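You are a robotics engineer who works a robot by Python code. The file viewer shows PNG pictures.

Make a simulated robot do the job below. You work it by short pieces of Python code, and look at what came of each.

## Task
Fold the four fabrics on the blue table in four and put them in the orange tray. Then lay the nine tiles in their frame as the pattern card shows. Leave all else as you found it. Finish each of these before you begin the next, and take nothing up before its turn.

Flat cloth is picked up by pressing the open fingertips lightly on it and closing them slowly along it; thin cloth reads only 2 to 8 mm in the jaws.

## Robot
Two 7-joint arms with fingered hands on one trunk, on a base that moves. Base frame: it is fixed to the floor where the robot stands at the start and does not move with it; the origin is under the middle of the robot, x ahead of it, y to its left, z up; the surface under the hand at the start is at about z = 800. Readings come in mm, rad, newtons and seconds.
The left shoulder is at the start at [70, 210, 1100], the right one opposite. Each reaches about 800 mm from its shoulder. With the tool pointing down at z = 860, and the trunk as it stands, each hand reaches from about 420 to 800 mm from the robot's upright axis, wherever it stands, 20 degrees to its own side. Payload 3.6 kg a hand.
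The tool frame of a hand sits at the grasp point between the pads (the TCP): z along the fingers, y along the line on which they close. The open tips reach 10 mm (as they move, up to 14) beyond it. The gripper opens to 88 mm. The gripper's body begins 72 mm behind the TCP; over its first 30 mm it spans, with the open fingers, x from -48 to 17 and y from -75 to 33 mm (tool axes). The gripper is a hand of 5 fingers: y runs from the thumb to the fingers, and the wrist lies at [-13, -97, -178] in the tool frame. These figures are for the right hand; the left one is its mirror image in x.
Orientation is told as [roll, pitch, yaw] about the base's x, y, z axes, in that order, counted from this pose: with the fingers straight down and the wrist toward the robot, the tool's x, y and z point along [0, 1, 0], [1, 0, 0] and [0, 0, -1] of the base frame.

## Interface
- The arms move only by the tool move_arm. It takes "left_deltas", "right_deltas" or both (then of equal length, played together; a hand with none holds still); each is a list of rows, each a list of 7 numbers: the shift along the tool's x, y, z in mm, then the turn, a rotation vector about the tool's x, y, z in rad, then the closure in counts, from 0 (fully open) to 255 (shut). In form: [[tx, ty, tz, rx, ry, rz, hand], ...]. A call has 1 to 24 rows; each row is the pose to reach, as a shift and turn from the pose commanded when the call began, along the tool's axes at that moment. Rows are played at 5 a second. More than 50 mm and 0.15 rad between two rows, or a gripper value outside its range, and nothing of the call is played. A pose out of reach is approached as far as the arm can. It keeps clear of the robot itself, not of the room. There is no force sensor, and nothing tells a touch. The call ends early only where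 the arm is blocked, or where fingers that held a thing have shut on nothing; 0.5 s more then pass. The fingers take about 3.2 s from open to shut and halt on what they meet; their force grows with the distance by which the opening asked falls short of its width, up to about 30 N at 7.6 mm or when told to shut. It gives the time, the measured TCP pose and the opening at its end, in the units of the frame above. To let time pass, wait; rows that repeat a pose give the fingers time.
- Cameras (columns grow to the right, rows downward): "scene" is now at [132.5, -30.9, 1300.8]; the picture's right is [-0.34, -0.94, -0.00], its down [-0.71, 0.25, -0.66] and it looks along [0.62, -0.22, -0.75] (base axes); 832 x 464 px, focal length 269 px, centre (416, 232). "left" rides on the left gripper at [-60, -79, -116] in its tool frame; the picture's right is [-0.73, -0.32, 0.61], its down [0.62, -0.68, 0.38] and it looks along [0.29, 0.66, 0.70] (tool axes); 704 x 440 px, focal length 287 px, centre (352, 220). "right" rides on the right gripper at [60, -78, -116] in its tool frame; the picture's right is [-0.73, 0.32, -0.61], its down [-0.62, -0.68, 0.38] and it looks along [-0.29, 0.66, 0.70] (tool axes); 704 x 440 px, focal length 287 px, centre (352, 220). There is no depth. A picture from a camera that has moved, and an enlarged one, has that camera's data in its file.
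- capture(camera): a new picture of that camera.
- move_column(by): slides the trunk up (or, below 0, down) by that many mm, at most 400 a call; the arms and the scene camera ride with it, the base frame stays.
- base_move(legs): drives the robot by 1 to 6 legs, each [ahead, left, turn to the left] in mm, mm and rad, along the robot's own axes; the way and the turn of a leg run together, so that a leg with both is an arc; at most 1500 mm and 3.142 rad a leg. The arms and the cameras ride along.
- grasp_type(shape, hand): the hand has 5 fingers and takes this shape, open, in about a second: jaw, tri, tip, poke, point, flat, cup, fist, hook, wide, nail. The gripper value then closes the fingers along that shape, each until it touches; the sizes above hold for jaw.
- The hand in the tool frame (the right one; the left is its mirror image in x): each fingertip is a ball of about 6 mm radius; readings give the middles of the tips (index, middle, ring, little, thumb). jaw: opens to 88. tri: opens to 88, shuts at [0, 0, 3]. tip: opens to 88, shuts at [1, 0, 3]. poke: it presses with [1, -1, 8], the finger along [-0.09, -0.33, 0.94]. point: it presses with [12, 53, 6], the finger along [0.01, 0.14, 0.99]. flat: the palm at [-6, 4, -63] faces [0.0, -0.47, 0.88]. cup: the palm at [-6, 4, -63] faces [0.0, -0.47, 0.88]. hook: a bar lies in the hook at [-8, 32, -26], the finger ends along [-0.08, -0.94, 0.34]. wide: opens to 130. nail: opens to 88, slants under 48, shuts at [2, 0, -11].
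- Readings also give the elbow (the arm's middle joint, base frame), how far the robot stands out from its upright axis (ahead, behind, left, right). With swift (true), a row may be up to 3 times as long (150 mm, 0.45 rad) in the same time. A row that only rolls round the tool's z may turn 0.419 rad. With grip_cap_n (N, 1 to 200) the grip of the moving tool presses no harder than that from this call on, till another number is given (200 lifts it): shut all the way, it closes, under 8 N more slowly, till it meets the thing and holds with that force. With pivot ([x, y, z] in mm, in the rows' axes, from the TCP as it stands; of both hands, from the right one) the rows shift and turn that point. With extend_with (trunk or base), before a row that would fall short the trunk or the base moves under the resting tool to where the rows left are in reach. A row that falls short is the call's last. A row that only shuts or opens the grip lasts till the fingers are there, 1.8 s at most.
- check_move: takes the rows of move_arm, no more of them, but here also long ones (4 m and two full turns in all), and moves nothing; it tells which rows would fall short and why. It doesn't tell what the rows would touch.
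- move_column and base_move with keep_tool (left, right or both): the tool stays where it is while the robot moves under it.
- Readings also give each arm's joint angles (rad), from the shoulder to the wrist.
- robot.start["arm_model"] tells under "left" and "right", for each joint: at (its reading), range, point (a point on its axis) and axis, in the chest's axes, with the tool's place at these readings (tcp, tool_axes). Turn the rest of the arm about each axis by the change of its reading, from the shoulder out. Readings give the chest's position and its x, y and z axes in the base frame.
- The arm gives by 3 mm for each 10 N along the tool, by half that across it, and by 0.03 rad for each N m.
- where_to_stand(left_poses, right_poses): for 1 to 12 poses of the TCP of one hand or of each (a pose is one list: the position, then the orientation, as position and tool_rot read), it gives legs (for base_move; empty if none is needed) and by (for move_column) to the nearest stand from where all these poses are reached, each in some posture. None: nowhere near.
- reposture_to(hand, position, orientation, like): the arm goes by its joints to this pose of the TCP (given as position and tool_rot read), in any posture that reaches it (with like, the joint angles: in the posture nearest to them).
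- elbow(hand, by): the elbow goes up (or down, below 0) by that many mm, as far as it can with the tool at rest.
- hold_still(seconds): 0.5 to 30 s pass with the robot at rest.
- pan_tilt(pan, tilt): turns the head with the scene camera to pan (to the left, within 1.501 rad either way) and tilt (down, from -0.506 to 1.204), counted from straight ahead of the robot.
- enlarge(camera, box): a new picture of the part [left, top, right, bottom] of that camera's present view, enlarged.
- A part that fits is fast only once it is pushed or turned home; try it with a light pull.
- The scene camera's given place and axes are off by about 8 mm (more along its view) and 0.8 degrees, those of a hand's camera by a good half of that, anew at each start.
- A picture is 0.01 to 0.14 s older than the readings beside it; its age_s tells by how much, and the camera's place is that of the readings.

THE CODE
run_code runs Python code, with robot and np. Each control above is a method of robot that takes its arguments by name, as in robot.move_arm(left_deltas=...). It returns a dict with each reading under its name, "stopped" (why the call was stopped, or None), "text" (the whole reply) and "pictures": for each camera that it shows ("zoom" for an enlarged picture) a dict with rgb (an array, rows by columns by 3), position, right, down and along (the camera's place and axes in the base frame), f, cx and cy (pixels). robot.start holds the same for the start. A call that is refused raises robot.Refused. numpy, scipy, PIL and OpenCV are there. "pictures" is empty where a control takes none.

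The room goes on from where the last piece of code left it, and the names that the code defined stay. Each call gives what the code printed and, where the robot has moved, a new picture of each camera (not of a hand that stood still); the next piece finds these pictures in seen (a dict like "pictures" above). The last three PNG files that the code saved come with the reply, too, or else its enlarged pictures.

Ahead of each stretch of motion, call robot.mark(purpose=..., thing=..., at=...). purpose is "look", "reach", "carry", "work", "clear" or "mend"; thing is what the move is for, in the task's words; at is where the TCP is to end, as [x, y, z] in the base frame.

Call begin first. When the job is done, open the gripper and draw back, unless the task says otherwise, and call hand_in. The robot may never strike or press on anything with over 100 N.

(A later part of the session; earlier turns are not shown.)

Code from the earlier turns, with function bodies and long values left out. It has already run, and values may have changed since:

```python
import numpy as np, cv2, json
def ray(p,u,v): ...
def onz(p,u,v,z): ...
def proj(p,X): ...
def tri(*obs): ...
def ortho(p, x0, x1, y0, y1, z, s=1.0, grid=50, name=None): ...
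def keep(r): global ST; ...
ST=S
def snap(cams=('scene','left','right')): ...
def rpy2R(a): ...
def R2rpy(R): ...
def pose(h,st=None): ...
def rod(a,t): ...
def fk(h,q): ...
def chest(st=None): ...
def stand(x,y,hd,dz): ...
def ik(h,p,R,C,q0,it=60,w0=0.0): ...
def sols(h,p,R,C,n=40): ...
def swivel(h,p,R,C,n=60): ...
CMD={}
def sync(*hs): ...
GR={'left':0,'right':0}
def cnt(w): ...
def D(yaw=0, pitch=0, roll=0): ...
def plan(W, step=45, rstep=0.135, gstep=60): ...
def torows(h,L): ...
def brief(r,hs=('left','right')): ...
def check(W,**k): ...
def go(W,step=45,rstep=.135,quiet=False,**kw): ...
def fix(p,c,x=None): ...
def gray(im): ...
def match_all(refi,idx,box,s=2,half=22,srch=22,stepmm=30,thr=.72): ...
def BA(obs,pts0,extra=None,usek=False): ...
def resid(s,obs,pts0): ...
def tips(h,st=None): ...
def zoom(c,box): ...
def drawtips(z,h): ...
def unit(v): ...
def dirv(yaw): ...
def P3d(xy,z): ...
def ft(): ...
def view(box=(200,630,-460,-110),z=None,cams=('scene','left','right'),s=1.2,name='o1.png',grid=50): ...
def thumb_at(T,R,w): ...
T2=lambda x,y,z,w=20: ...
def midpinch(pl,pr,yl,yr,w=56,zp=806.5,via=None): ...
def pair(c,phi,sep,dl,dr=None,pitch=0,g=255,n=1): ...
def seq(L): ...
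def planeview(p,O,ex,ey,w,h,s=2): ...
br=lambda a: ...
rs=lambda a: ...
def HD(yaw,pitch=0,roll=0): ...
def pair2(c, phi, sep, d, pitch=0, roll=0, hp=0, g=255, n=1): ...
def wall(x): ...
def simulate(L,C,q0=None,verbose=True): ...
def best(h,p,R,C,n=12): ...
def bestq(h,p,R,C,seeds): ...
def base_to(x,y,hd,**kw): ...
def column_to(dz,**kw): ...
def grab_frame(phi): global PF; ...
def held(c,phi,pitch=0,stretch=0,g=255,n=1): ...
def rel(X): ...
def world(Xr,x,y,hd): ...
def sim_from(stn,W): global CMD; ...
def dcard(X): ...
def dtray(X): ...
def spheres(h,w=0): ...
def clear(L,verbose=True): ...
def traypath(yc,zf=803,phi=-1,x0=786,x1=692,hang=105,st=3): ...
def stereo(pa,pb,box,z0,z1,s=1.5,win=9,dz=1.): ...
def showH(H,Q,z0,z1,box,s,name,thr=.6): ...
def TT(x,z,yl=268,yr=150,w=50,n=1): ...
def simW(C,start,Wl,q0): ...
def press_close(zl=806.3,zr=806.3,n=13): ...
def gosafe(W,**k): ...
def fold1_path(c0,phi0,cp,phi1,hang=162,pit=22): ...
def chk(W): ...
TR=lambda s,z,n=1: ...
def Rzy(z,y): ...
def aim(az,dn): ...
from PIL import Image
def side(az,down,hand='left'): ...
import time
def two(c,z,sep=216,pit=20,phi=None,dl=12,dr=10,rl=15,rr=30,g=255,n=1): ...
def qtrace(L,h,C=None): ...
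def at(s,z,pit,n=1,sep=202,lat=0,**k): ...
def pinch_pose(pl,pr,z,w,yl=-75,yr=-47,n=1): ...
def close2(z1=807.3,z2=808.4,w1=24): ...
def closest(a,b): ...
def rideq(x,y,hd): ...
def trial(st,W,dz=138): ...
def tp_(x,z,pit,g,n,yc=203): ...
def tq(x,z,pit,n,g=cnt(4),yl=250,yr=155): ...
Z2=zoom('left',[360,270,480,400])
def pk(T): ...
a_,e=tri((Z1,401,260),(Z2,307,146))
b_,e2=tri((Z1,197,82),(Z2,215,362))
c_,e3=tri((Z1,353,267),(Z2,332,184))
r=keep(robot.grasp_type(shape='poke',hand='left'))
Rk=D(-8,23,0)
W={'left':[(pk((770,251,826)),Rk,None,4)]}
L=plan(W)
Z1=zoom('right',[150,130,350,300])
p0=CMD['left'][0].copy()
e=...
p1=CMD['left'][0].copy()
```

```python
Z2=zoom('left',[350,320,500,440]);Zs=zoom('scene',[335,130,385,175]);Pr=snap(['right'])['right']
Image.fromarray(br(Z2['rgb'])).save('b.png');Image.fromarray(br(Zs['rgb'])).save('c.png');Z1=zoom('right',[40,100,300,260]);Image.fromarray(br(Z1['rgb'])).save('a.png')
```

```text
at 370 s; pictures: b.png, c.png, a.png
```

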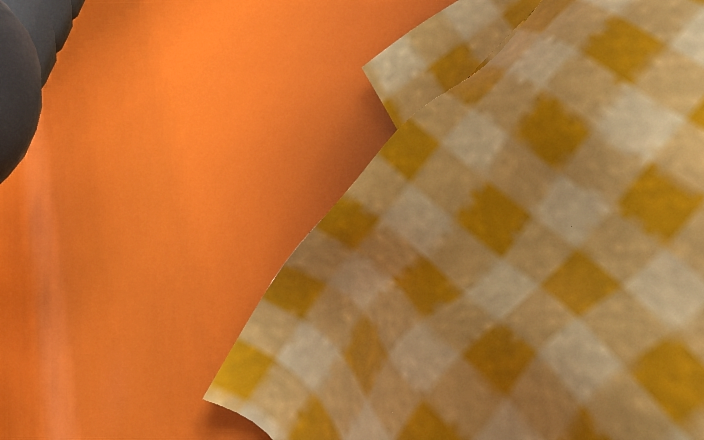

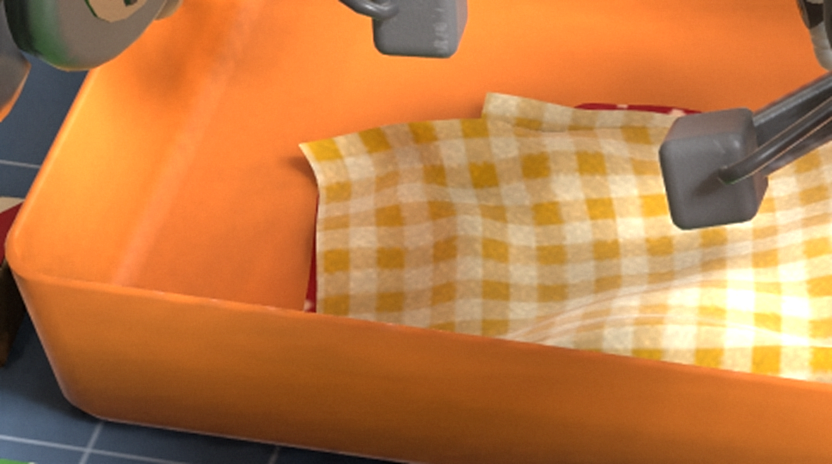

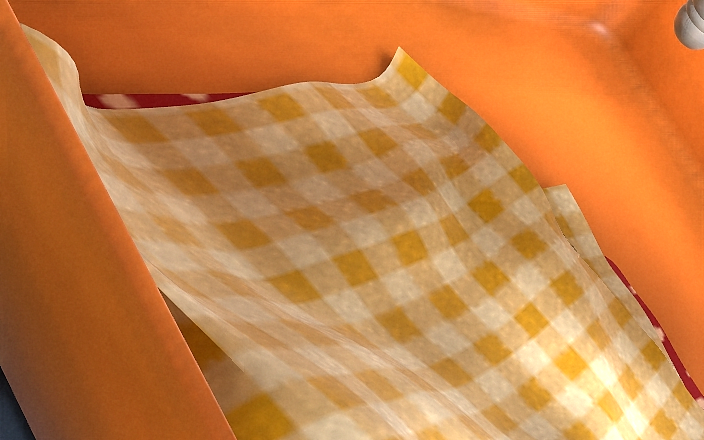

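```python
A_,e=tri((Z2,204,399),(Z1,400,46),(Zs,299,143));print(A_,e)
print(tri((Z2,363,67),(Z1,566,184)))
box=(690,770,260,340)
H,Q=stereo(Z1,Zs,box,800,835,s=5,win=6,dz=.5);showH(H,Q,803,830,box,5,'a.png',thr=.7)
Image.fromarray(np.hstack([ortho(p,690,770,260,340,817,5,grid=10) for p in(Z1,Z2,Zs)])).save('b.png')
```

```text
[738.99 327.6  814.25] [1.1, 0.7, 0.4]
(array([768.93, 279.09, 813.07]), [0.8, 0.8])
at 370 s; pictures: a.png, b.png
```

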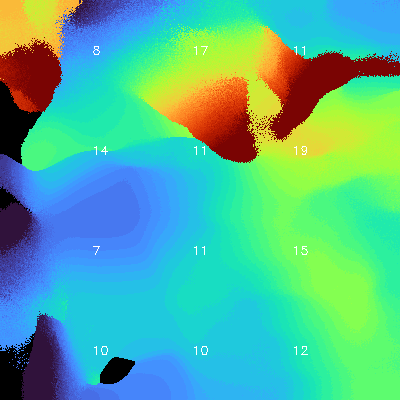

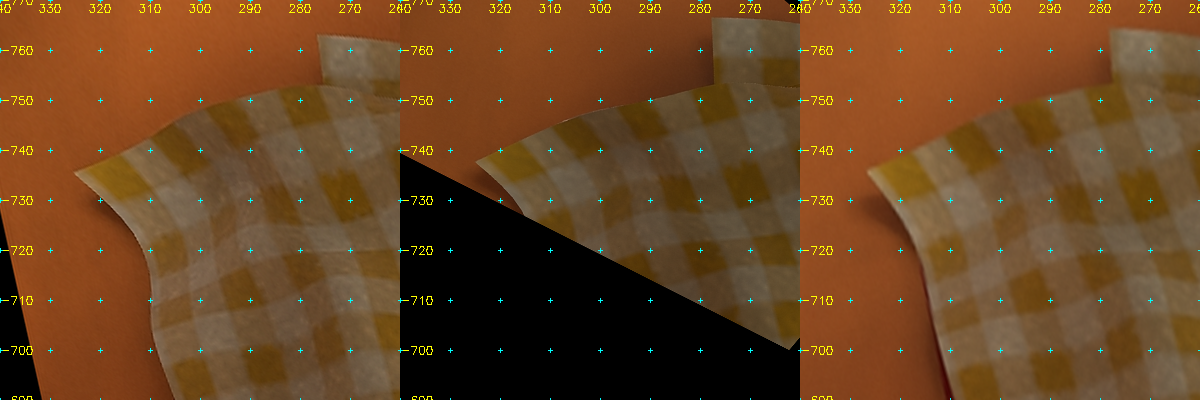

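```python
robot.mark(purpose='mend',thing='yellow fabric',at=[731,313,813])
r=keep(robot.grasp_type(shape='jaw',hand='left'));GR['left']=0
yw=14;fs=dirv(yw);T0=P3d((725.5,311.5),0);Rs=D(yw,0.5,-3)
def tc(w,z): return T0+fs*(w/2+6.5)+[0,0,z]
W={'left':[(tc(34,845),Rs,cnt(34),6),(tc(34,822),Rs,cnt(34),3),(tc(34,812.5),Rs,cnt(34),2)]}
L=plan(W);o=simulate(L,chest());c=clear(L);c_=chk(W);print(c_)
assert 'every row' in c_ and o['left']['wall']>15 and c['left']['tray']>5
go(W);ft()
Z1=zoom('right',[140,110,340,240]);Image.fromarray(br(Z1['rgb'])).save('a.png')
Z2=zoom('left',[290,200,490,400]);Image.fromarray(br(Z2['rgb'])).save('b.png')
```

```text
left err 36.5 margin 0.03 wall 72 q [ 1.27  0.15 -1.93  0.37  1.58 -0.54  0.51] elbow end [ 354.  305. 1090.]
{'left': {'card': 173, 'tray': -6, 'wall': 104}}
left hand would fall short: row 6, 7, 8, 9, 10, 11 (row 6: the arm is stretched; short by 7.0 mm and 0.07 rad; the last pose is in reach with the trun
Traceback (most recent call last):
  File "code147", line 7, in <module>
    assert 'every row' in c_ and o['left']['wall']>15 and c['left']['tray']>5
           ^^^^^^^^^^^^^^^^^^^^^^^^^^^^^^^^^^^^^^^^^^^^^^^^^^^^^^^^^^^^^^^^^^
AssertionError
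at 370 s; pictures: scene, left
```

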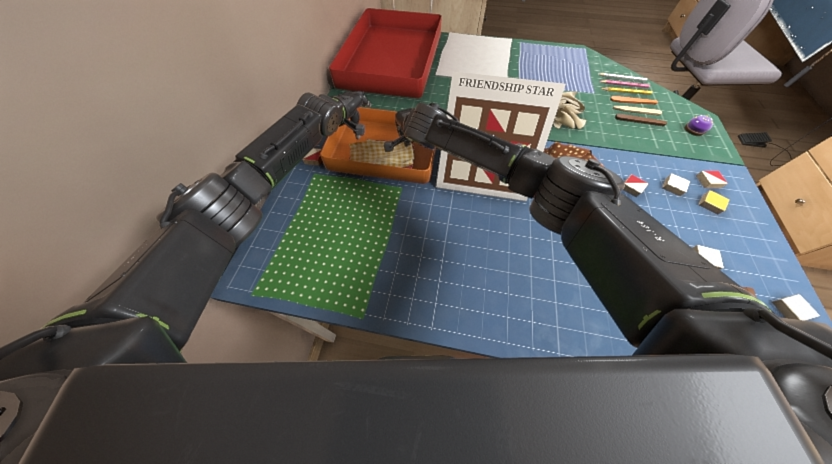

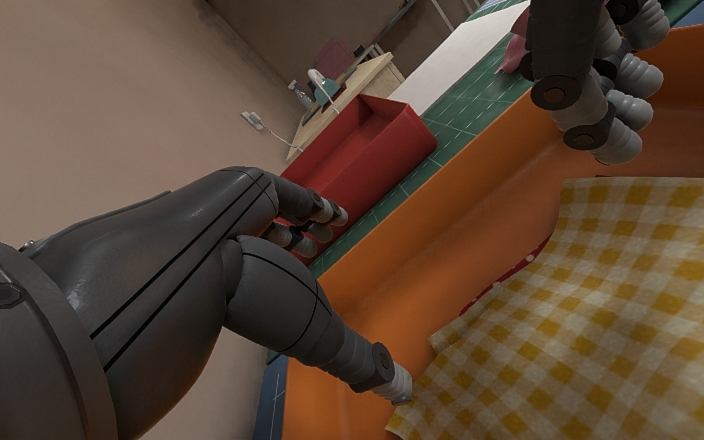

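```python
T0=P3d((726,315),0)
for dz in(70,50,30):
  for yw in(0,-12):
    fs=dirv(yw);Rs=D(yw,0.5,-3)
    W={'left':[(tc(34,845),Rs,cnt(34),6),(tc(34,822),Rs,cnt(34),3),(tc(34,812.5),Rs,cnt(34),2)]}
    L=plan(W);o=simulate(L,stand(31.2,19.7,.16,dz),verbose=False)['left'];print(dz,yw,round(o['err']),round(o['margin'],2),round(o['wall']),clear({'left':L['left'][4:]},False))
```

```text
70 0 32 0.03 62 {'left': {'card': 190, 'tray': 2, 'wall': 88}}
70 -12 44 0.03 61 {'left': {'card': 203, 'tray': 15, 'wall': 73}}
50 0 17 0.03 56 {'left': {'card': 190, 'tray': 2, 'wall': 88}}
50 -12 33 0.03 55 {'left': {'card': 203, 'tray': 15, 'wall': 73}}
30 0 5 0.16 51 {'left': {'card': 190, 'tray': 2, 'wall': 88}}
30 -12 22 0.03 50 {'left': {'card': 203, 'tray': 15, 'wall': 73}}
at 370 s; pictures: none, as the robot has not moved
```

```python
T0=P3d((726.5,312),0);yw=-4;fs=dirv(yw);Rs=D(yw,2,-2)
W={'left':[(tc(28,845),Rs,cnt(40),6),(tc(28,824),Rs,cnt(28),3),(tc(28,812.3),Rs,cnt(28),2)]}
L=plan(W);C=stand(31.2,19.7,.16,10)
o=simulate(L,C);print(clear({'left':L['left'][4:]},False));o2=simulate({'right':[(CMD['right'][0],CMD['right'][1],0)]},C)
assert o['left']['err']<1 and o2['right']['err']<1
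column_to(10,keep_tool='both');print(ST['left_elbow'],ST['right_elbow'])
c_=chk(W);print(c_);assert 'every row' in c_
go(W);ft()
Z1=zoom('right',[140,110,340,240]);Image.fromarray(br(Z1['rgb'])).save('a.png')
Z2=zoom('left',[290,200,490,400]);Image.fromarray(br(Z2['rgb'])).save('b.png')
```

```text
left err 0.0 margin 0.43 wall 47 q [ 1.24  0.2  -1.01  0.47  1.06 -0.81 -0.05] elbow end [ 356.  324. 1026.]
{'left': {'card': 190, 'tray': 10, 'wall': 89}}
right err 0.0 margin 0.49 wall 333 q [ 1.25  0.21 -1.33  1.19  0.54 -0.92  0.84] elbow end [ 433. -163. 1021.]
chest [35.4, 21.8, 1108.9] None
[320.0, 380.0, 1003.0] [428.0, -163.0, 1022.0]
every row is in reach
["left joints allow a turn about the tool's z of: [0.0, -0.698]"]
 left p=[748.2 310.4 815.2] err=[ 1.25 -0.17  2.9 ] rerr=[-0.17 -0.3   0.3 ] w=28.2 elb=[354.0, 319.0, 1029.0] q=[ 1.25  0.19 -0.99  0.44  1.07 -0.81 -0.08]
 t 374.9 chest [34.2, 21.1, 1109.3] stands [810.0, 270.0, 320.0, 320.0] stopped: None
left [[-5.3, 20.1, 2.8], [9.7, 18.2, 2.6], [22.8, 21.4, 0.7], [36.7, 21.5, -10.0], [-0.3, -19.0, 2.5]] z [813.4 812.9 814.4 824.5 812. ]
right [[5.3, 15.8, 3.1], [-8.4, 16.9, 3.0], [-22.7, 17.0, 0.1], [-35.5, 18.3, -10.6], [0.3, -16.8, 2.8]] z [880.2 881.1 884.4 895.6 871.5]
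at 375 s; pictures: scene, left, a.png, b.png
```

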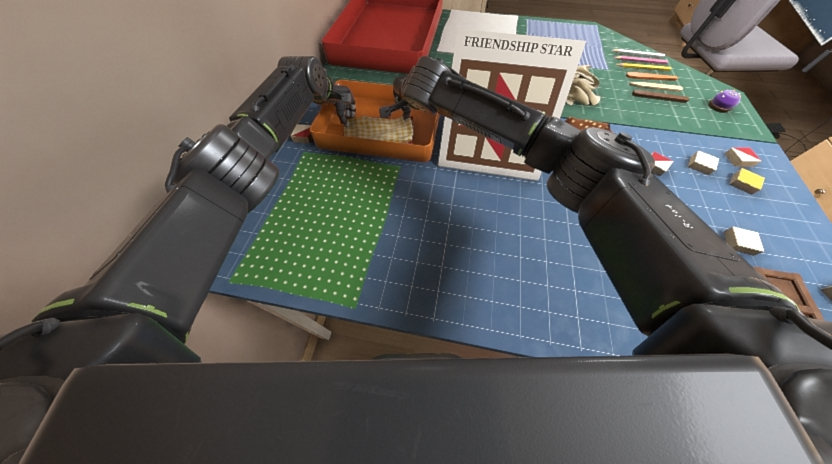

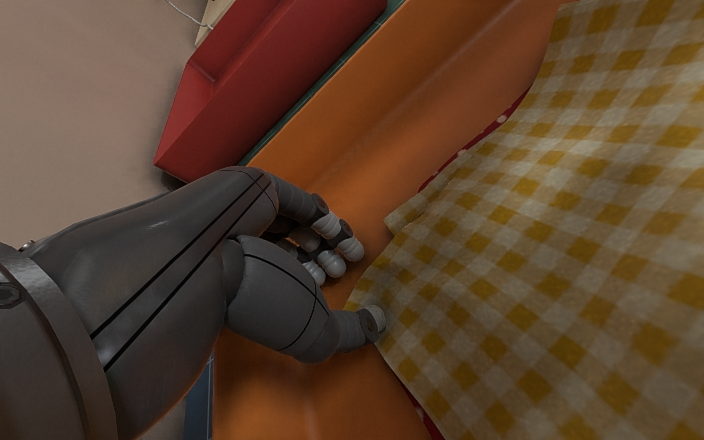

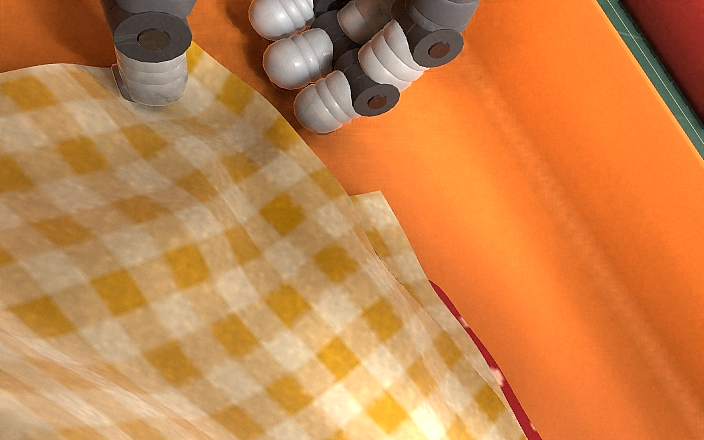

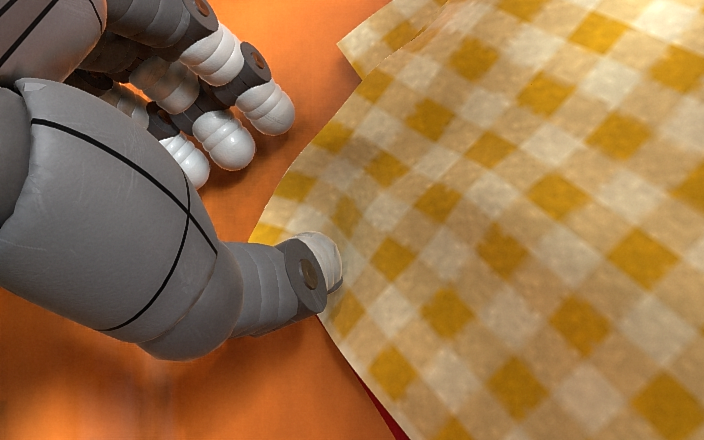

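```python
Rs2=D(yw,-3,-2)
W={'left':[(tc(2,813.2),Rs2,cnt(2),6),(tc(0,813.5),Rs2,255,1),(None,None,255,1)]}
print(chk(W));gosafe(W);ft()
p=CMD['left'][0].copy()
gosafe({'left':[(p+[-8,-8,25],D(yw,2,-2),255,2),(p+[-22,-25,70],D(yw,12,-2),255,3)]})
Z1=zoom('right',[60,40,400,300]);Image.fromarray(br(Z1['rgb'])).save('a.png')
Z2=zoom('left',[290,200,490,400]);Image.fromarray(br(Z2['rgb'])).save('b.png')
```

```text
every row is in reach
["left joints allow a turn about the tool's z of: [0.0, -0.698]"]
 left p=[734.9 311.  813.9] err=[ 1.92 -0.55  0.4 ] rerr=[-0.3   0.01  0.31] w=1.7 elb=[354.0, 321.0, 1032.1] q=[ 1.26  0.2  -1.01  0.45  1.06 -0.91 -0.05]
 t 377.5 chest [34.9, 21.4, 1109.1] stands [780.0, 270.0, 320.0, 320.0] stopped: None
left [[-5.5, 5.8, 3.1], [8.3, 3.6, 1.9], [22.8, 2.4, 0.8], [35.8, 4.1, -10.2], [-0.1, 1.7, -2.6]] z [810.7 811.5 812.2 822.6 816.4]
right [[5.3, 15.8, 3.1], [-8.4, 16.9, 3.0], [-22.7, 17.0, 0.1], [-35.5, 18.3, -10.6], [0.3, -16.8, 2.8]] z [880.  880.9 884.2 895.4 871.3]
["left joints allow a turn about the tool's z of: [1.047, -1.571]"]
 left p=[710.9 286.4 883.2] err=[-0.08 -0.15 -0.3 ] rerr=[ 0.08 -0.12  0.01] w=0.0 elb=[303.0, 410.0, 1009.0] q=[ 1.15  0.53 -1.05  1.24  0.82 -0.91  0.46]
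 t 379.2 chest [35.2, 21.9, 1109.3] stands [750.0, 270.0, 420.0, 320.0] stopped: None
at 380 s; pictures: scene, left, a.png, b.png
```

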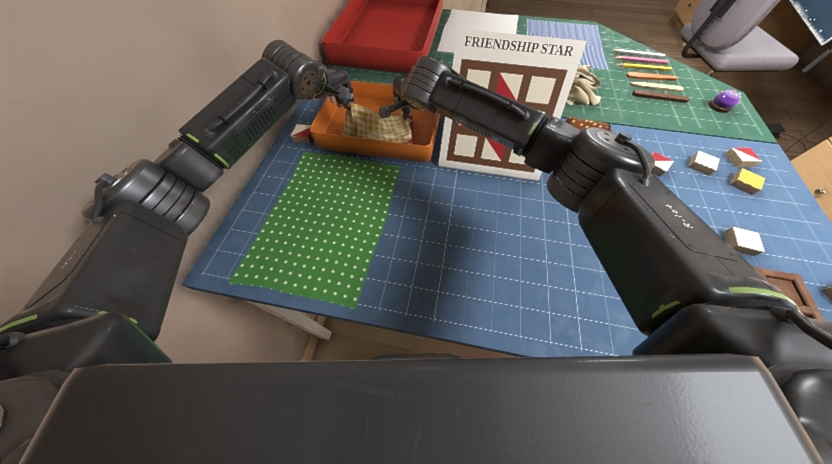

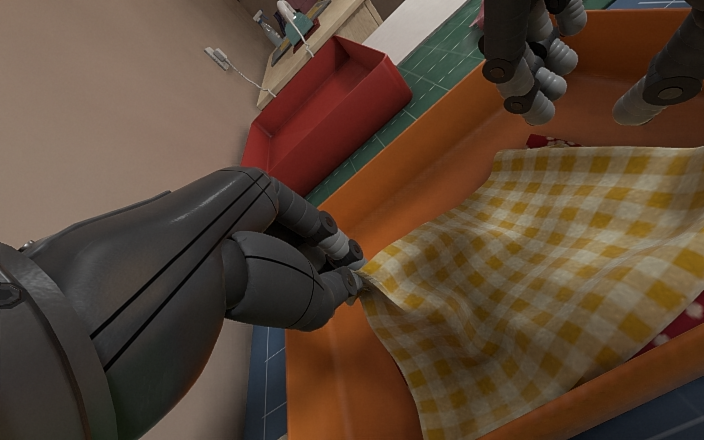

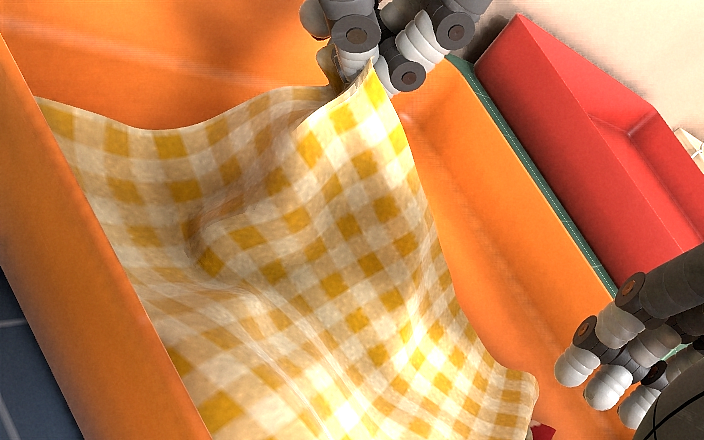

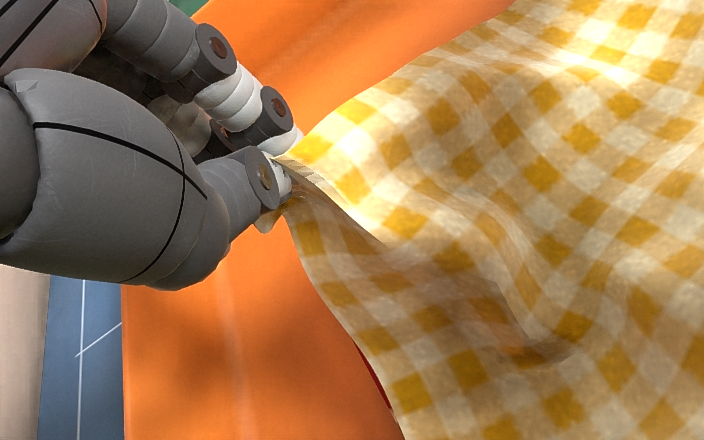

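```python
W={'left':[((722,255,915),D(-4,26,-3),255,3),((730,225,950),D(-4,42,-3),255,3)],'right':[((670,150,935),D(22,25,6),cnt(40),3),((570,30,950),D(25,30,10),cnt(56),4)]}
L=plan(W);o=simulate(L,chest());c=clear(L);c_=chk(W);print(c_,o['left']['elb'].round()[:,1])
assert 'every row' in c_ and o['left']['wall']>5 and c['right']['card']>15 and c['hands']>5
robot.mark(purpose='mend',thing='yellow fabric',at=[730,225,1240])
go(W)
column_to(290)
Zs=zoom('scene',[300,90,480,250]);Image.fromarray(Zs['rgb']).save('a.png')
```

```text
left err 0.0 margin 0.55 wall 12 q [ 0.96  0.47 -0.91  1.48  0.14 -0.64  0.86] elbow end [290. 398. 960.]
right err 0.0 margin 0.29 wall 342 q [ 1.04  0.88 -1.17  2.22  0.34 -0.98  1.21] elbow end [ 358. -361. 1010.]
{'left': {'card': 157, 'tray': 64, 'wall': 122}, 'right': {'card': 44, 'tray': 51, 'wall': 304}, 'hands': 36}
every row is in reach [413. 414. 413. 411. 408. 404. 398.]
["left joints allow a turn about the tool's z of: [0.524, -1.396]", "right joints allow a turn about the tool's z of: [0.524, -0.698]"]
 left p=[729.3 224.7 950.2] err=[-0.7 -0.3  0.2] rerr=[-0.11 -0.04  0.14] w=0.0 elb=[285.0, 395.0, 958.0] q=[ 0.94  0.47 -0.88  1.49  0.15 -0.64  0.84]
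 right p=[569.8  28.6 950. ] err=[-0.2 -1.4  0. ] rerr=[-0.03  0.28  0.06] w=55.6 elb=[356.0, -363.0, 1007.0] q=[ 1.03  0.88 -1.16  2.23  0.34 -0.99  1.2 ]
 t 382.2 chest [34.4, 20.8, 1109.2] stands [740.0, 270.0, 410.0, 500.0] stopped: None
chest [35.0, 20.7, 1390.4] None
at 386 s; pictures: scene, right, left, a.png
```

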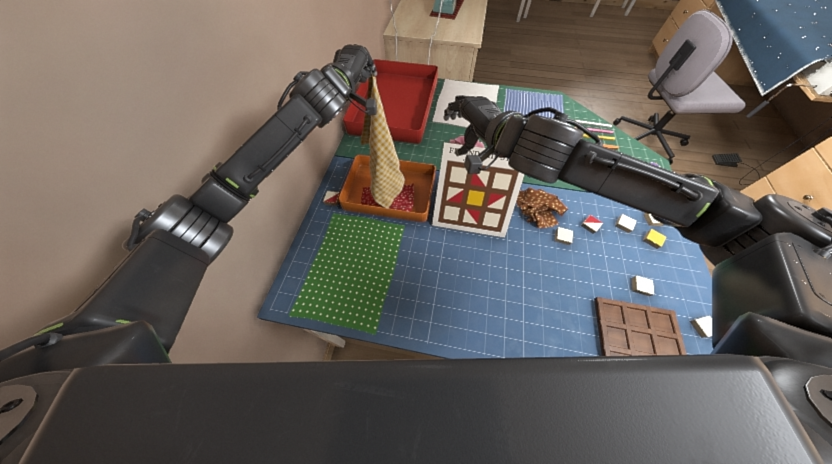

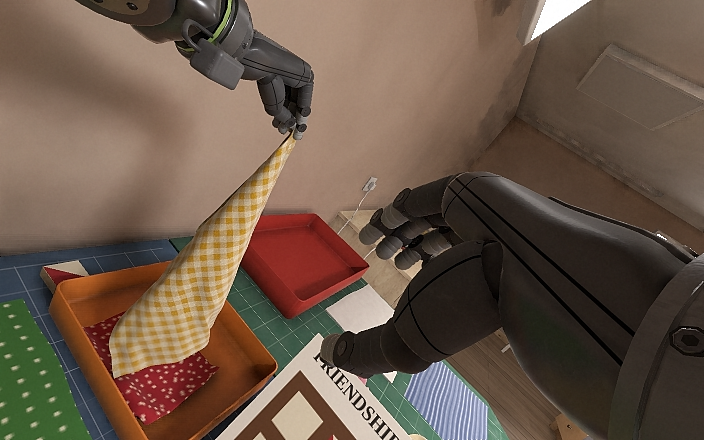

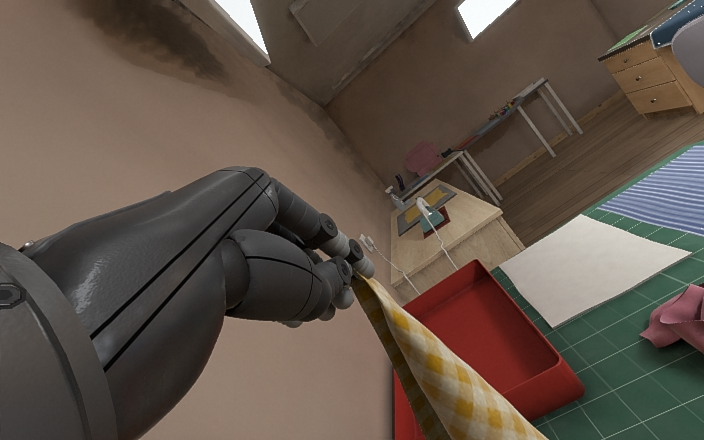

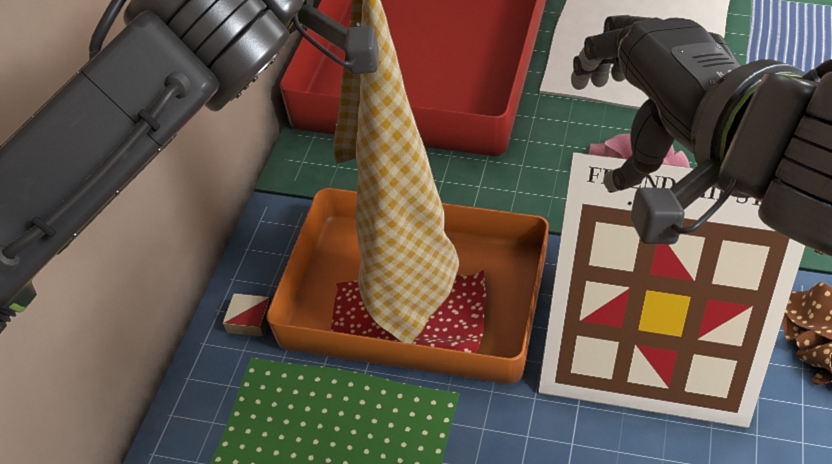

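```python
W={'left':[((715,215,1300),D(-4,58,-3),255,3),((690,190,1305),D(-8,66,-3),255,2)],'right':[((545,-40,1180),D(35,40,15),cnt(58),3),((520,-130,1100),D(50,45,20),cnt(58),3)]}
L=plan(W);o=simulate(L,chest());c=clear(L);c_=chk(W);print(c_,o['left']['elb'].round()[:,1])
assert 'every row' in c_ and o['left']['wall']>5 and c['right']['card']>15 and c['hands']>5
robot.mark(purpose='mend',thing='yellow fabric',at=[580,30,1305])
go(W)
base_to(-40,-28,0);print(pose('left')[0],pose('right')[0],ST['left_elbow'])
time.sleep(1)
Zs=zoom('scene',[300,70,500,250]);Image.fromarray(Zs['rgb']).save('a.png')
Zr=zoom('scene',[290,145,395,215]);Image.fromarray(br(Zr['rgb'])).save('b.png')
```

```text
left err 0.0 margin 0.79 wall 30 q [ 0.7   0.4  -0.66  1.71 -0.37 -0.43  1.02] elbow end [ 256.  373. 1184.]
right err 0.0 margin 0.27 wall 543 q [ 0.1   1.16 -0.57  1.75 -0.2   0.62  1.37] elbow end [ 216. -440. 1257.]
{'left': {'card': 266, 'tray': 392, 'wall': 171}, 'right': {'card': 193, 'tray': 327, 'wall': 451}, 'hands': 134}
every row is in reach [397. 394. 388. 385. 380. 373.]
["left joints allow a turn about the tool's z of: [5.411, -0.873]", "right joints allow a turn about the tool's z of: [4.189, -4.712]"]
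 left p=[ 690.   190.1 1305.4] err=[0.  0.1 0.4] rerr=[-0.18  0.1  -0.07] w=0.0 elb=[252.0, 372.0, 1183.0] q=[ 0.69  0.4  -0.65  1.72 -0.37 -0.43  1.02]
 right p=[ 521.9 -128.4 1100.6] err=[1.9 1.6 0.6] rerr=[ 0.09 -0.06 -0.02] w=57.9 elb=[223.0, -444.0, 1268.0] q=[ 0.19  1.2  -0.7   1.75 -0.1   0.6   1.29]
 t 392.4 chest [34.7, 19.9, 1390.8] stands [690.0, 270.0, 390.0, 560.0] stopped: None
base [-41.5, -28.4, -0.003] stands [700.0, 270.0, 390.0, 560.0] None
[ 640.1   38.6 1304.1] [ 423.6 -250.1 1100.2] [234.0, 286.0, 1183.0]
at 396 s; pictures: scene, right, left, a.png, b.png
```

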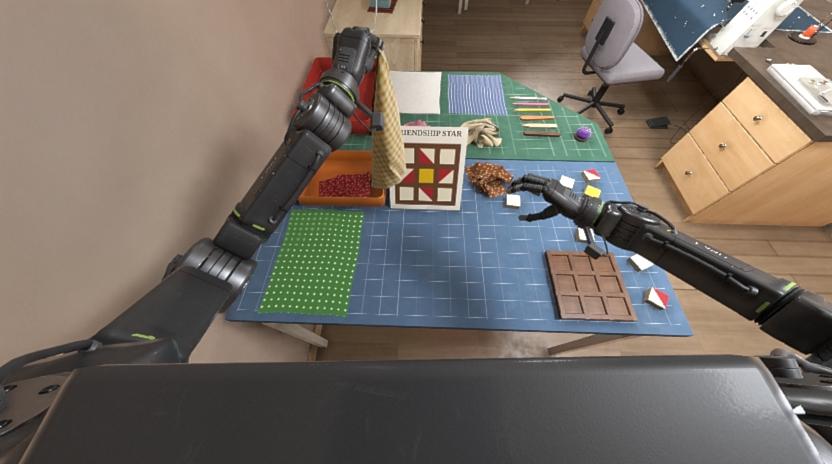

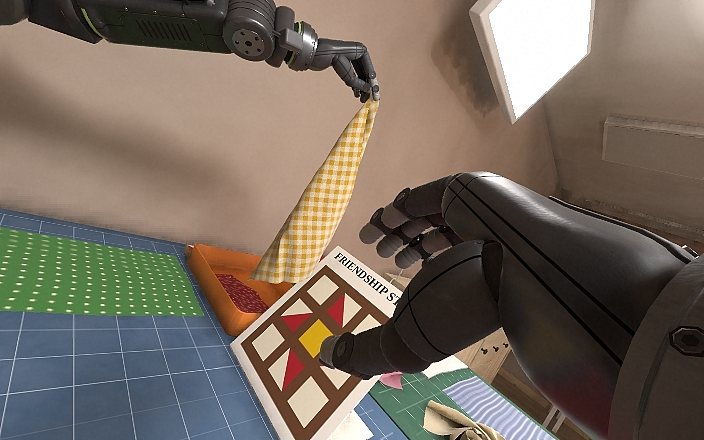

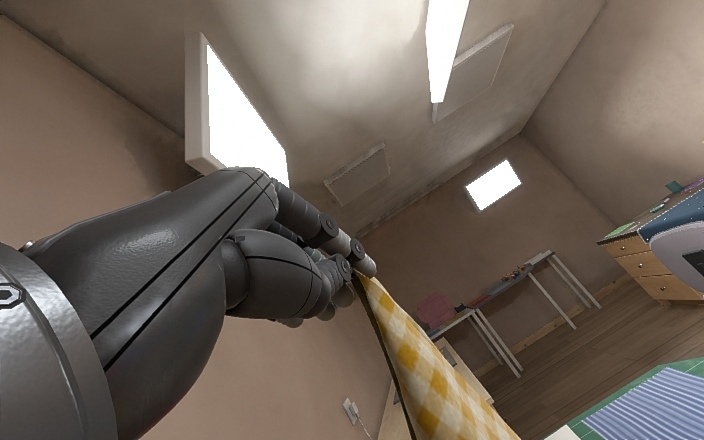

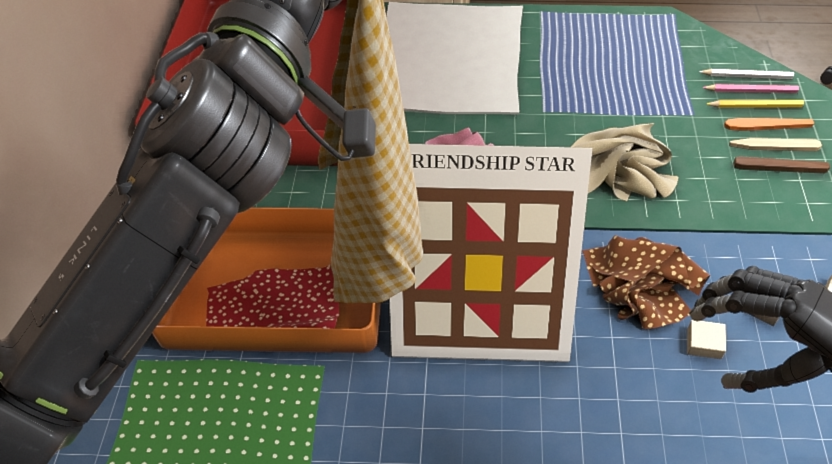

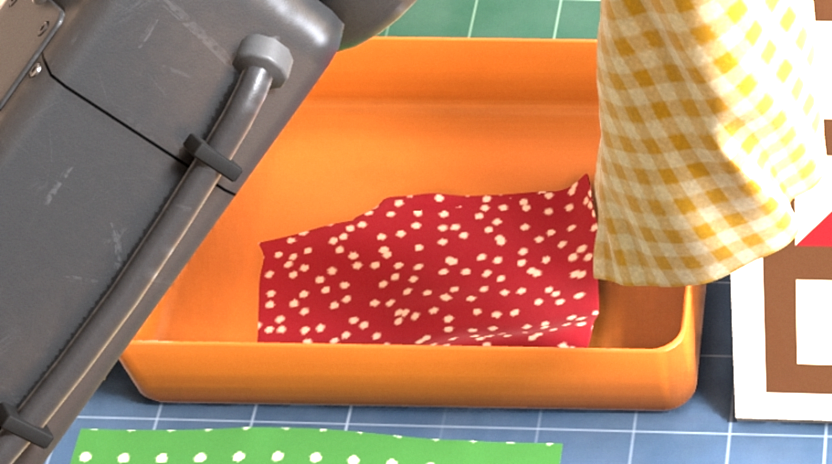

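```python
Zr=zoom('scene',[310,160,380,200]);Z1=zoom('right',[200,255,290,325])
Image.fromarray(np.hstack([br(ortho(p,630,810,90,340,808,3,grid=20)) for p in(Zr,Z1)])).save('a.png')
Image.fromarray(br(Zr['rgb'])).save('b.png');Image.fromarray(br(Z1['rgb'])).save('c.png')
```

```text
at 399 s; pictures: a.png, b.png, c.png
```

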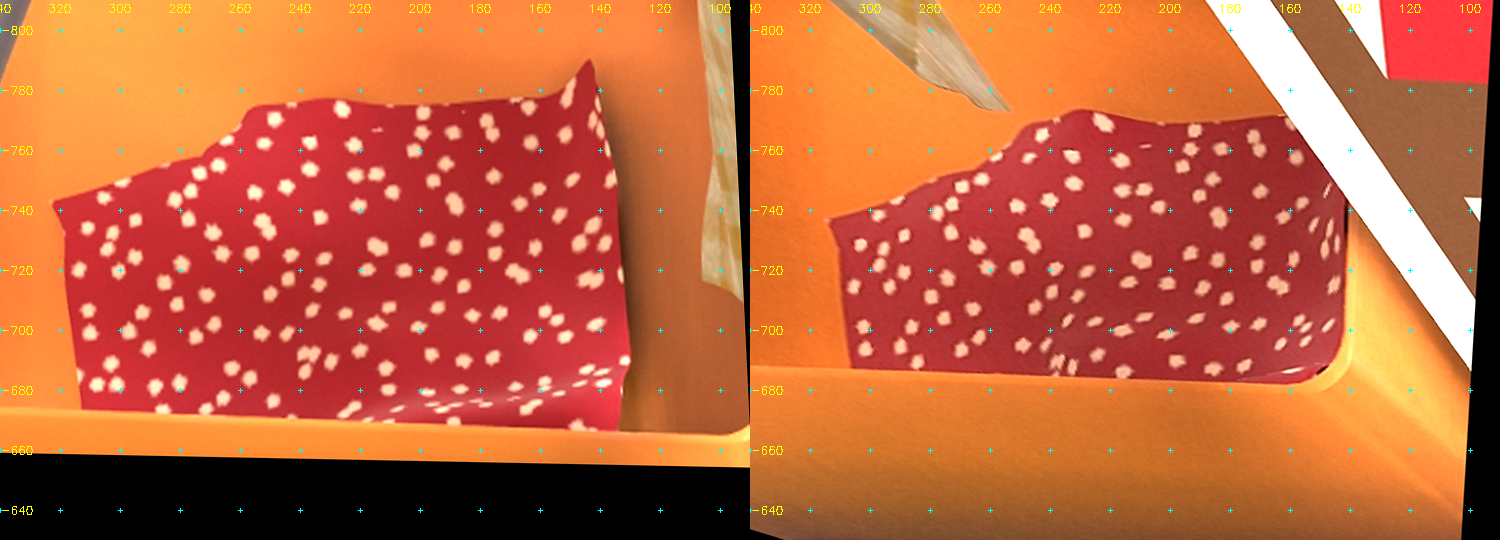

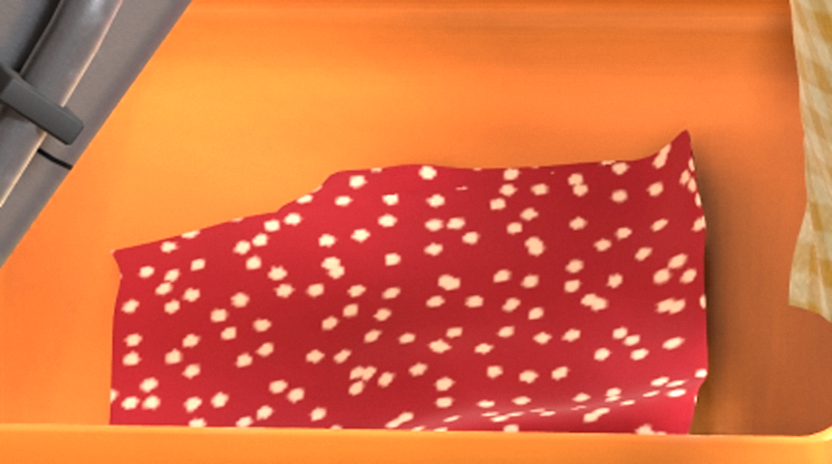

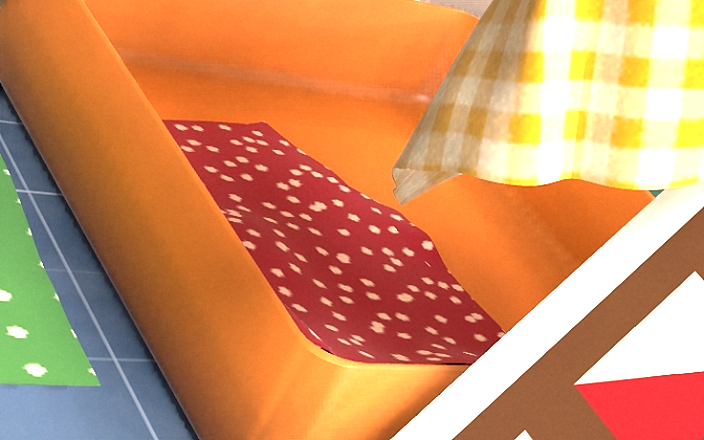

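```python
W={'left':[((565,160,1268),D(-14,64,-3),255,3),((540,195,1195),D(-10,60,-3),255,3),((475,188,1060),D(-10,52,-3),255,4),((405,162,935),D(-12,44,-3),255,4),((340,128,850),D(-15,38,-3),255,3),((300,106,820),D(-15,35,-3),255,3)]}
L=plan(W);o=simulate(L,chest());c=clear(L);c_=chk(W);print(c_,o['left']['elb'].round()[:,1])
assert 'every row' in c_ and o['left']['wall']>15
robot.mark(purpose='mend',thing='yellow fabric',at=[300,106,820])
go(W)
go({'left':[((297,105,821),None,cnt(22),1),((288,100,850),None,cnt(30),2)]})
V=view((230,630,0,440),cams=('scene','left'),s=1.4)
```

```text
left err 0.0 margin 0.35 wall 49 q [-0.49 -0.05  0.03  1.43 -0.85  0.44  0.7 ] elbow end [ -85.  171. 1107.]
{'left': {'card': 265, 'tray': 224, 'wall': 183}}
every row is in reach [313. 338. 362. 382. 380. 377. 373. 362. 349. 334. 316. 299. 280. 262. 243. 227. 211. 197. 188. 179. 171.]
["left joints allow a turn about the tool's z of: [4.363, -0.175]"]
 left p=[299.2 104.9 820.9] err=[-0.8 -1.1  0.9] rerr=[-0.3  -0.03 -0.07] w=0.0 elb=[-87.0, 174.0, 1107.0] q=[-0.49 -0.03  0.01  1.42 -0.8   0.43  0.67]
 t 408.1 chest [-38.4, -28.4, 1391.1] stands [520.0, 270.0, 270.0, 560.0] stopped: None
["left joints allow a turn about the tool's z of: [4.189, -0.175]"]
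 left p=[287.   98.8 850.6] err=[-1.  -1.2  0.6] rerr=[-0.12  0.01  0.02] w=37.1 elb=[-114.0, 182.0, 1119.0] q=[-0.58  0.   -0.05  1.59 -0.81  0.33  0.72]
 t 409.3 chest [-38.5, -28.3, 1391.1] stands [520.0, 270.0, 270.0, 560.0] stopped: None
at 409 s; pictures: scene, left, o1.png
```

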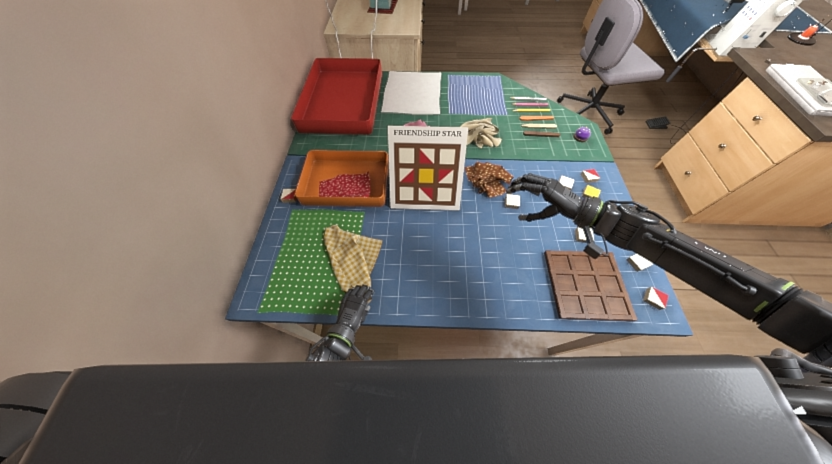

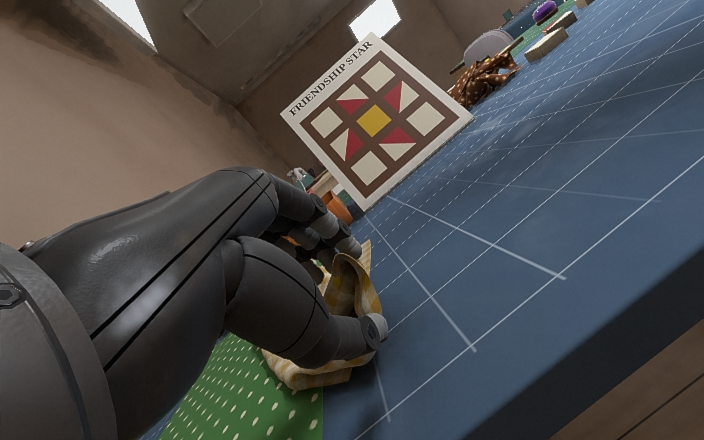

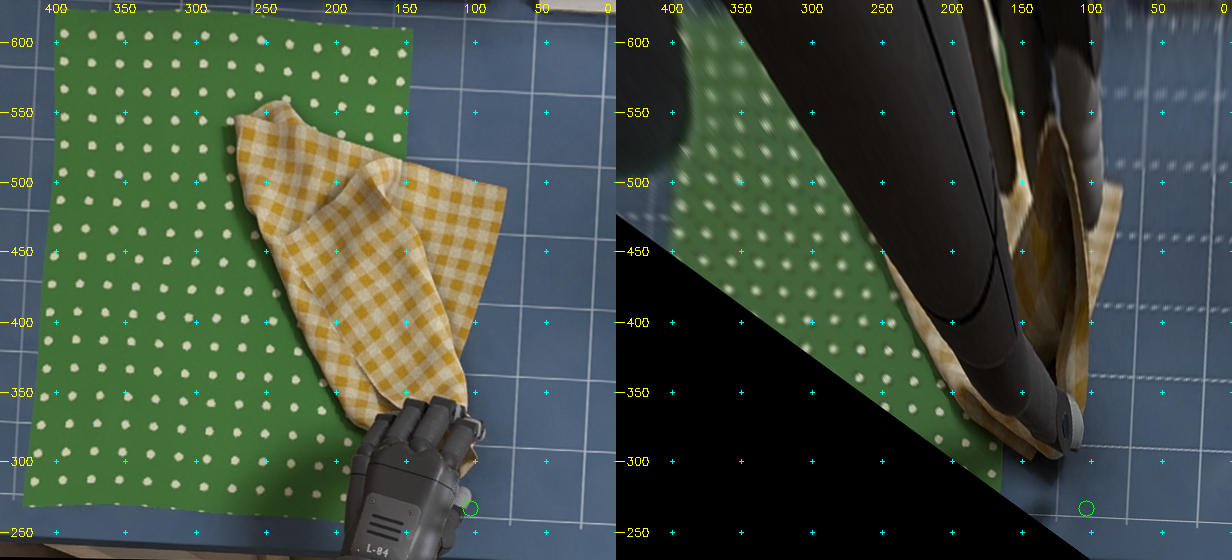

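```python
W={'left':[((290,95,890),D(-14,32,-3),cnt(40),2),((480,110,1060),D(-13,28,-3),cnt(40),5),((668,125,1185),D(-13,22,-2),cnt(40),5)],
   'right':[(None,None,None),((432,-240,1160),D(38,42,16),None),((445,-225,1220),D(30,40,12),None)]}
L=plan(W);o=simulate(L,chest());c=clear(L);c_=chk(W);print(c_,o['left']['elb'].round()[:,1])
assert 'every row' in c_ and o['left']['wall']>15
robot.mark(purpose='mend',thing='red fabric',at=[710,285,905])
go(W)
new,el=rideq(31,20,9.2);print(new['left'][0],new['right'][0],el,wall(el[0])-el[1]-68)
```

```text
left err 0.0 margin 0.46 wall 69 q [ 0.95  0.5  -0.77  1.39  0.58 -0.89  0.43] elbow end [ 269.  313. 1245.]
right err 0.0 margin 0.31 wall 786 q [ 0.84  1.44 -1.17  2.2  -0.11 -0.08  1.6 ] elbow end [  87. -537. 1355.]
{'left': {'card': 171, 'tray': 235, 'wall': 251}, 'right': {'card': 283, 'tray': 441, 'wall': 685}, 'hands': 277}
every row is in reach [201. 224. 273. 312. 336. 351. 359. 363. 361. 357. 350. 341. 328. 313.]
["left joints allow a turn about the tool's z of: [1.396, -0.873]", "right joints allow a turn about the tool's z of: [1.396, -5.236]"]
 left p=[ 666.7  123.5 1185.8] err=[-1.3 -1.5  0.8] rerr=[-0.23  0.28  0.01] w=39.1 elb=[265.0, 306.0, 1233.0] q=[ 0.9   0.47 -0.68  1.43  0.54 -0.93  0.39]
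 right p=[ 442.4 -226.1 1220.6] err=[-2.6 -1.1  0.6] rerr=[-0.07  0.1  -0.17] w=57.9 elb=[81.0, -539.0, 1354.0] q=[ 0.72  1.45 -1.04  2.22 -0.04 -0.07  1.51]
 t 413.7 chest [-36.1, -27.7, 1391.1] stands [750.0, 270.0, 410.0, 580.0] stopped: None
[ 706.15  286.91 1185.  ] [ 543.12  -94.74 1220.  ] [ 279.05  399.86 1233.  ] 23.764595747948306
at 414 s; pictures: scene, right, left
```

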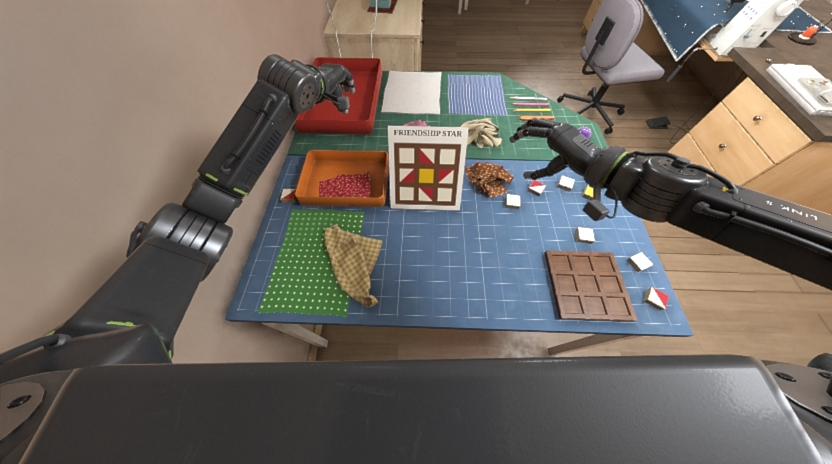

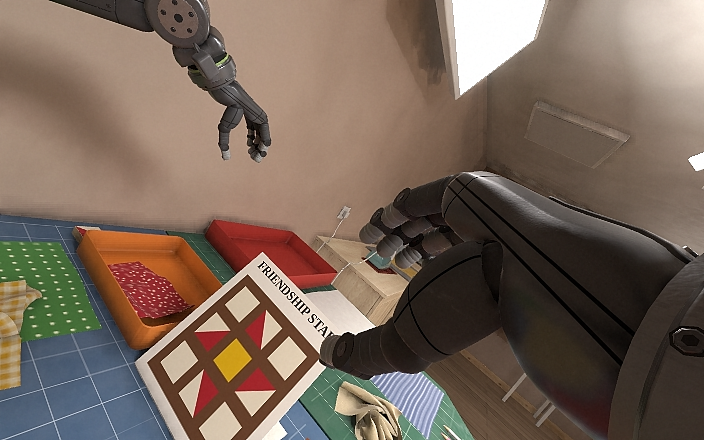

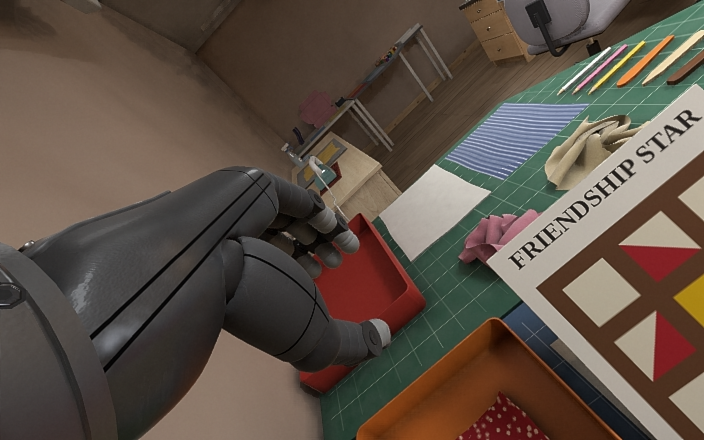

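```python
base_to(31,16,9.2)
column_to(10);print(pose('left')[0],pose('right')[0],ST['left_elbow'])
V=view((690,800,230,350),z=808,cams=('scene','left'),s=4,grid=20)
```

```text
base [31.7, 16.1, 0.159] stands [750.0, 270.0, 410.0, 580.0] None
chest [36.3, 17.8, 1110.2] None
[705.4 281.6 905.4] [ 540.5 -100.2  939.9] [280.0, 396.0, 952.0]
at 420 s; pictures: scene, right, left, o1.png
```

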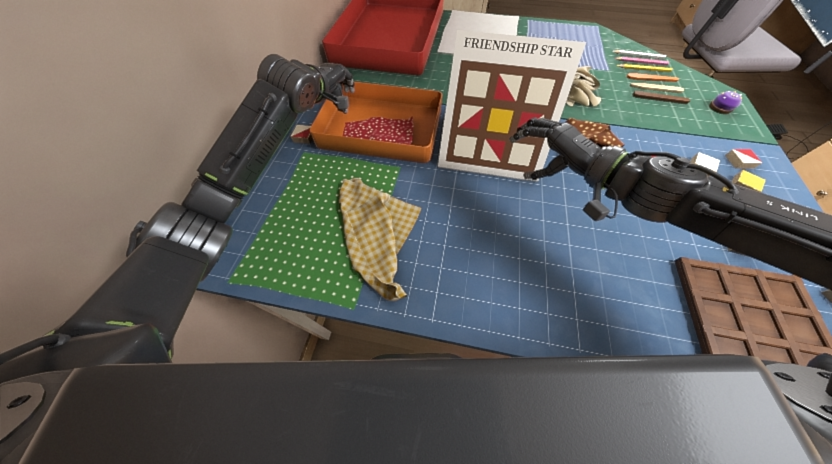

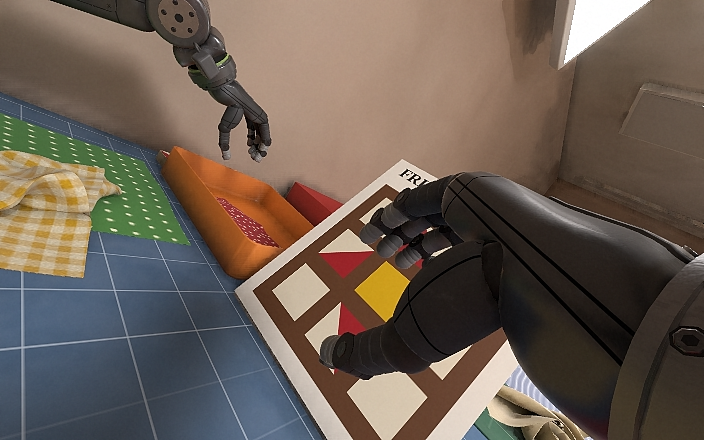

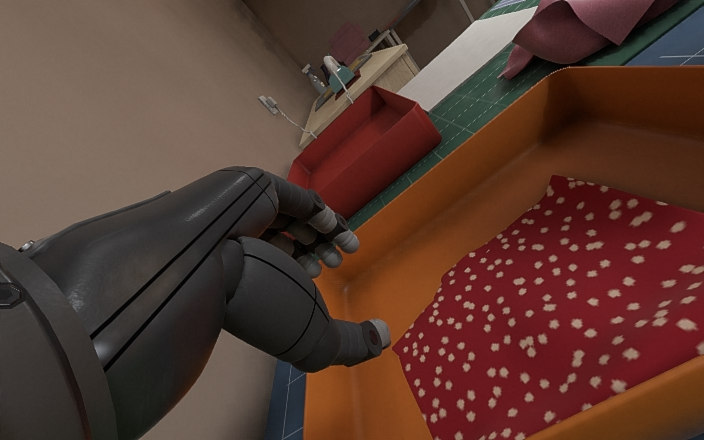

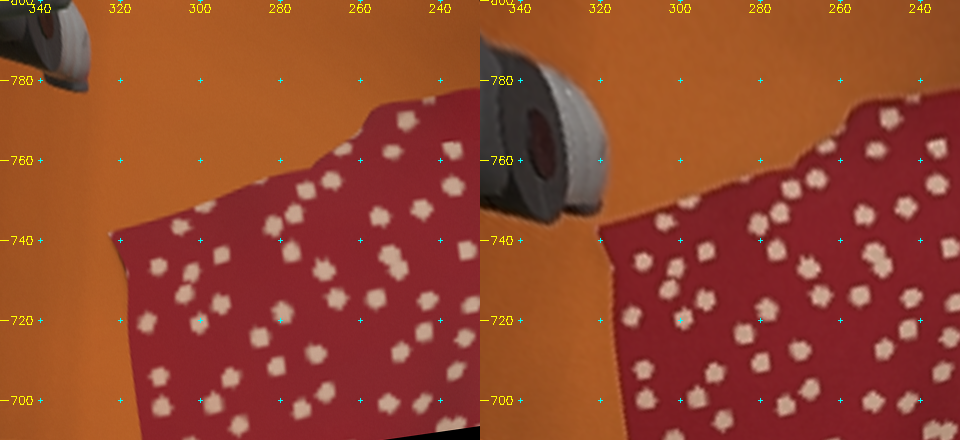

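```python
Z2=zoom('left',[375,250,495,440]);Z3=zoom('left',[420,160,600,300])
def gam(a): return (255*(a/255.)**.55).astype(np.uint8)
Image.fromarray(gam(Z2['rgb'])).save('a.png');Image.fromarray(gam(Z3['rgb'])).save('b.png')
Zs=zoom('scene',[335,105,420,150])
box=(680,790,130,330);Pl=fix(snap(['left'])['left'],'left')
H,Q=stereo(Pl,Zs,box,798,835,s=4,win=10,dz=.5);showH(H,Q,803,830,box,4,'c.png',thr=.7)
```

```text
at 420 s; pictures: a.png, b.png, c.png
```

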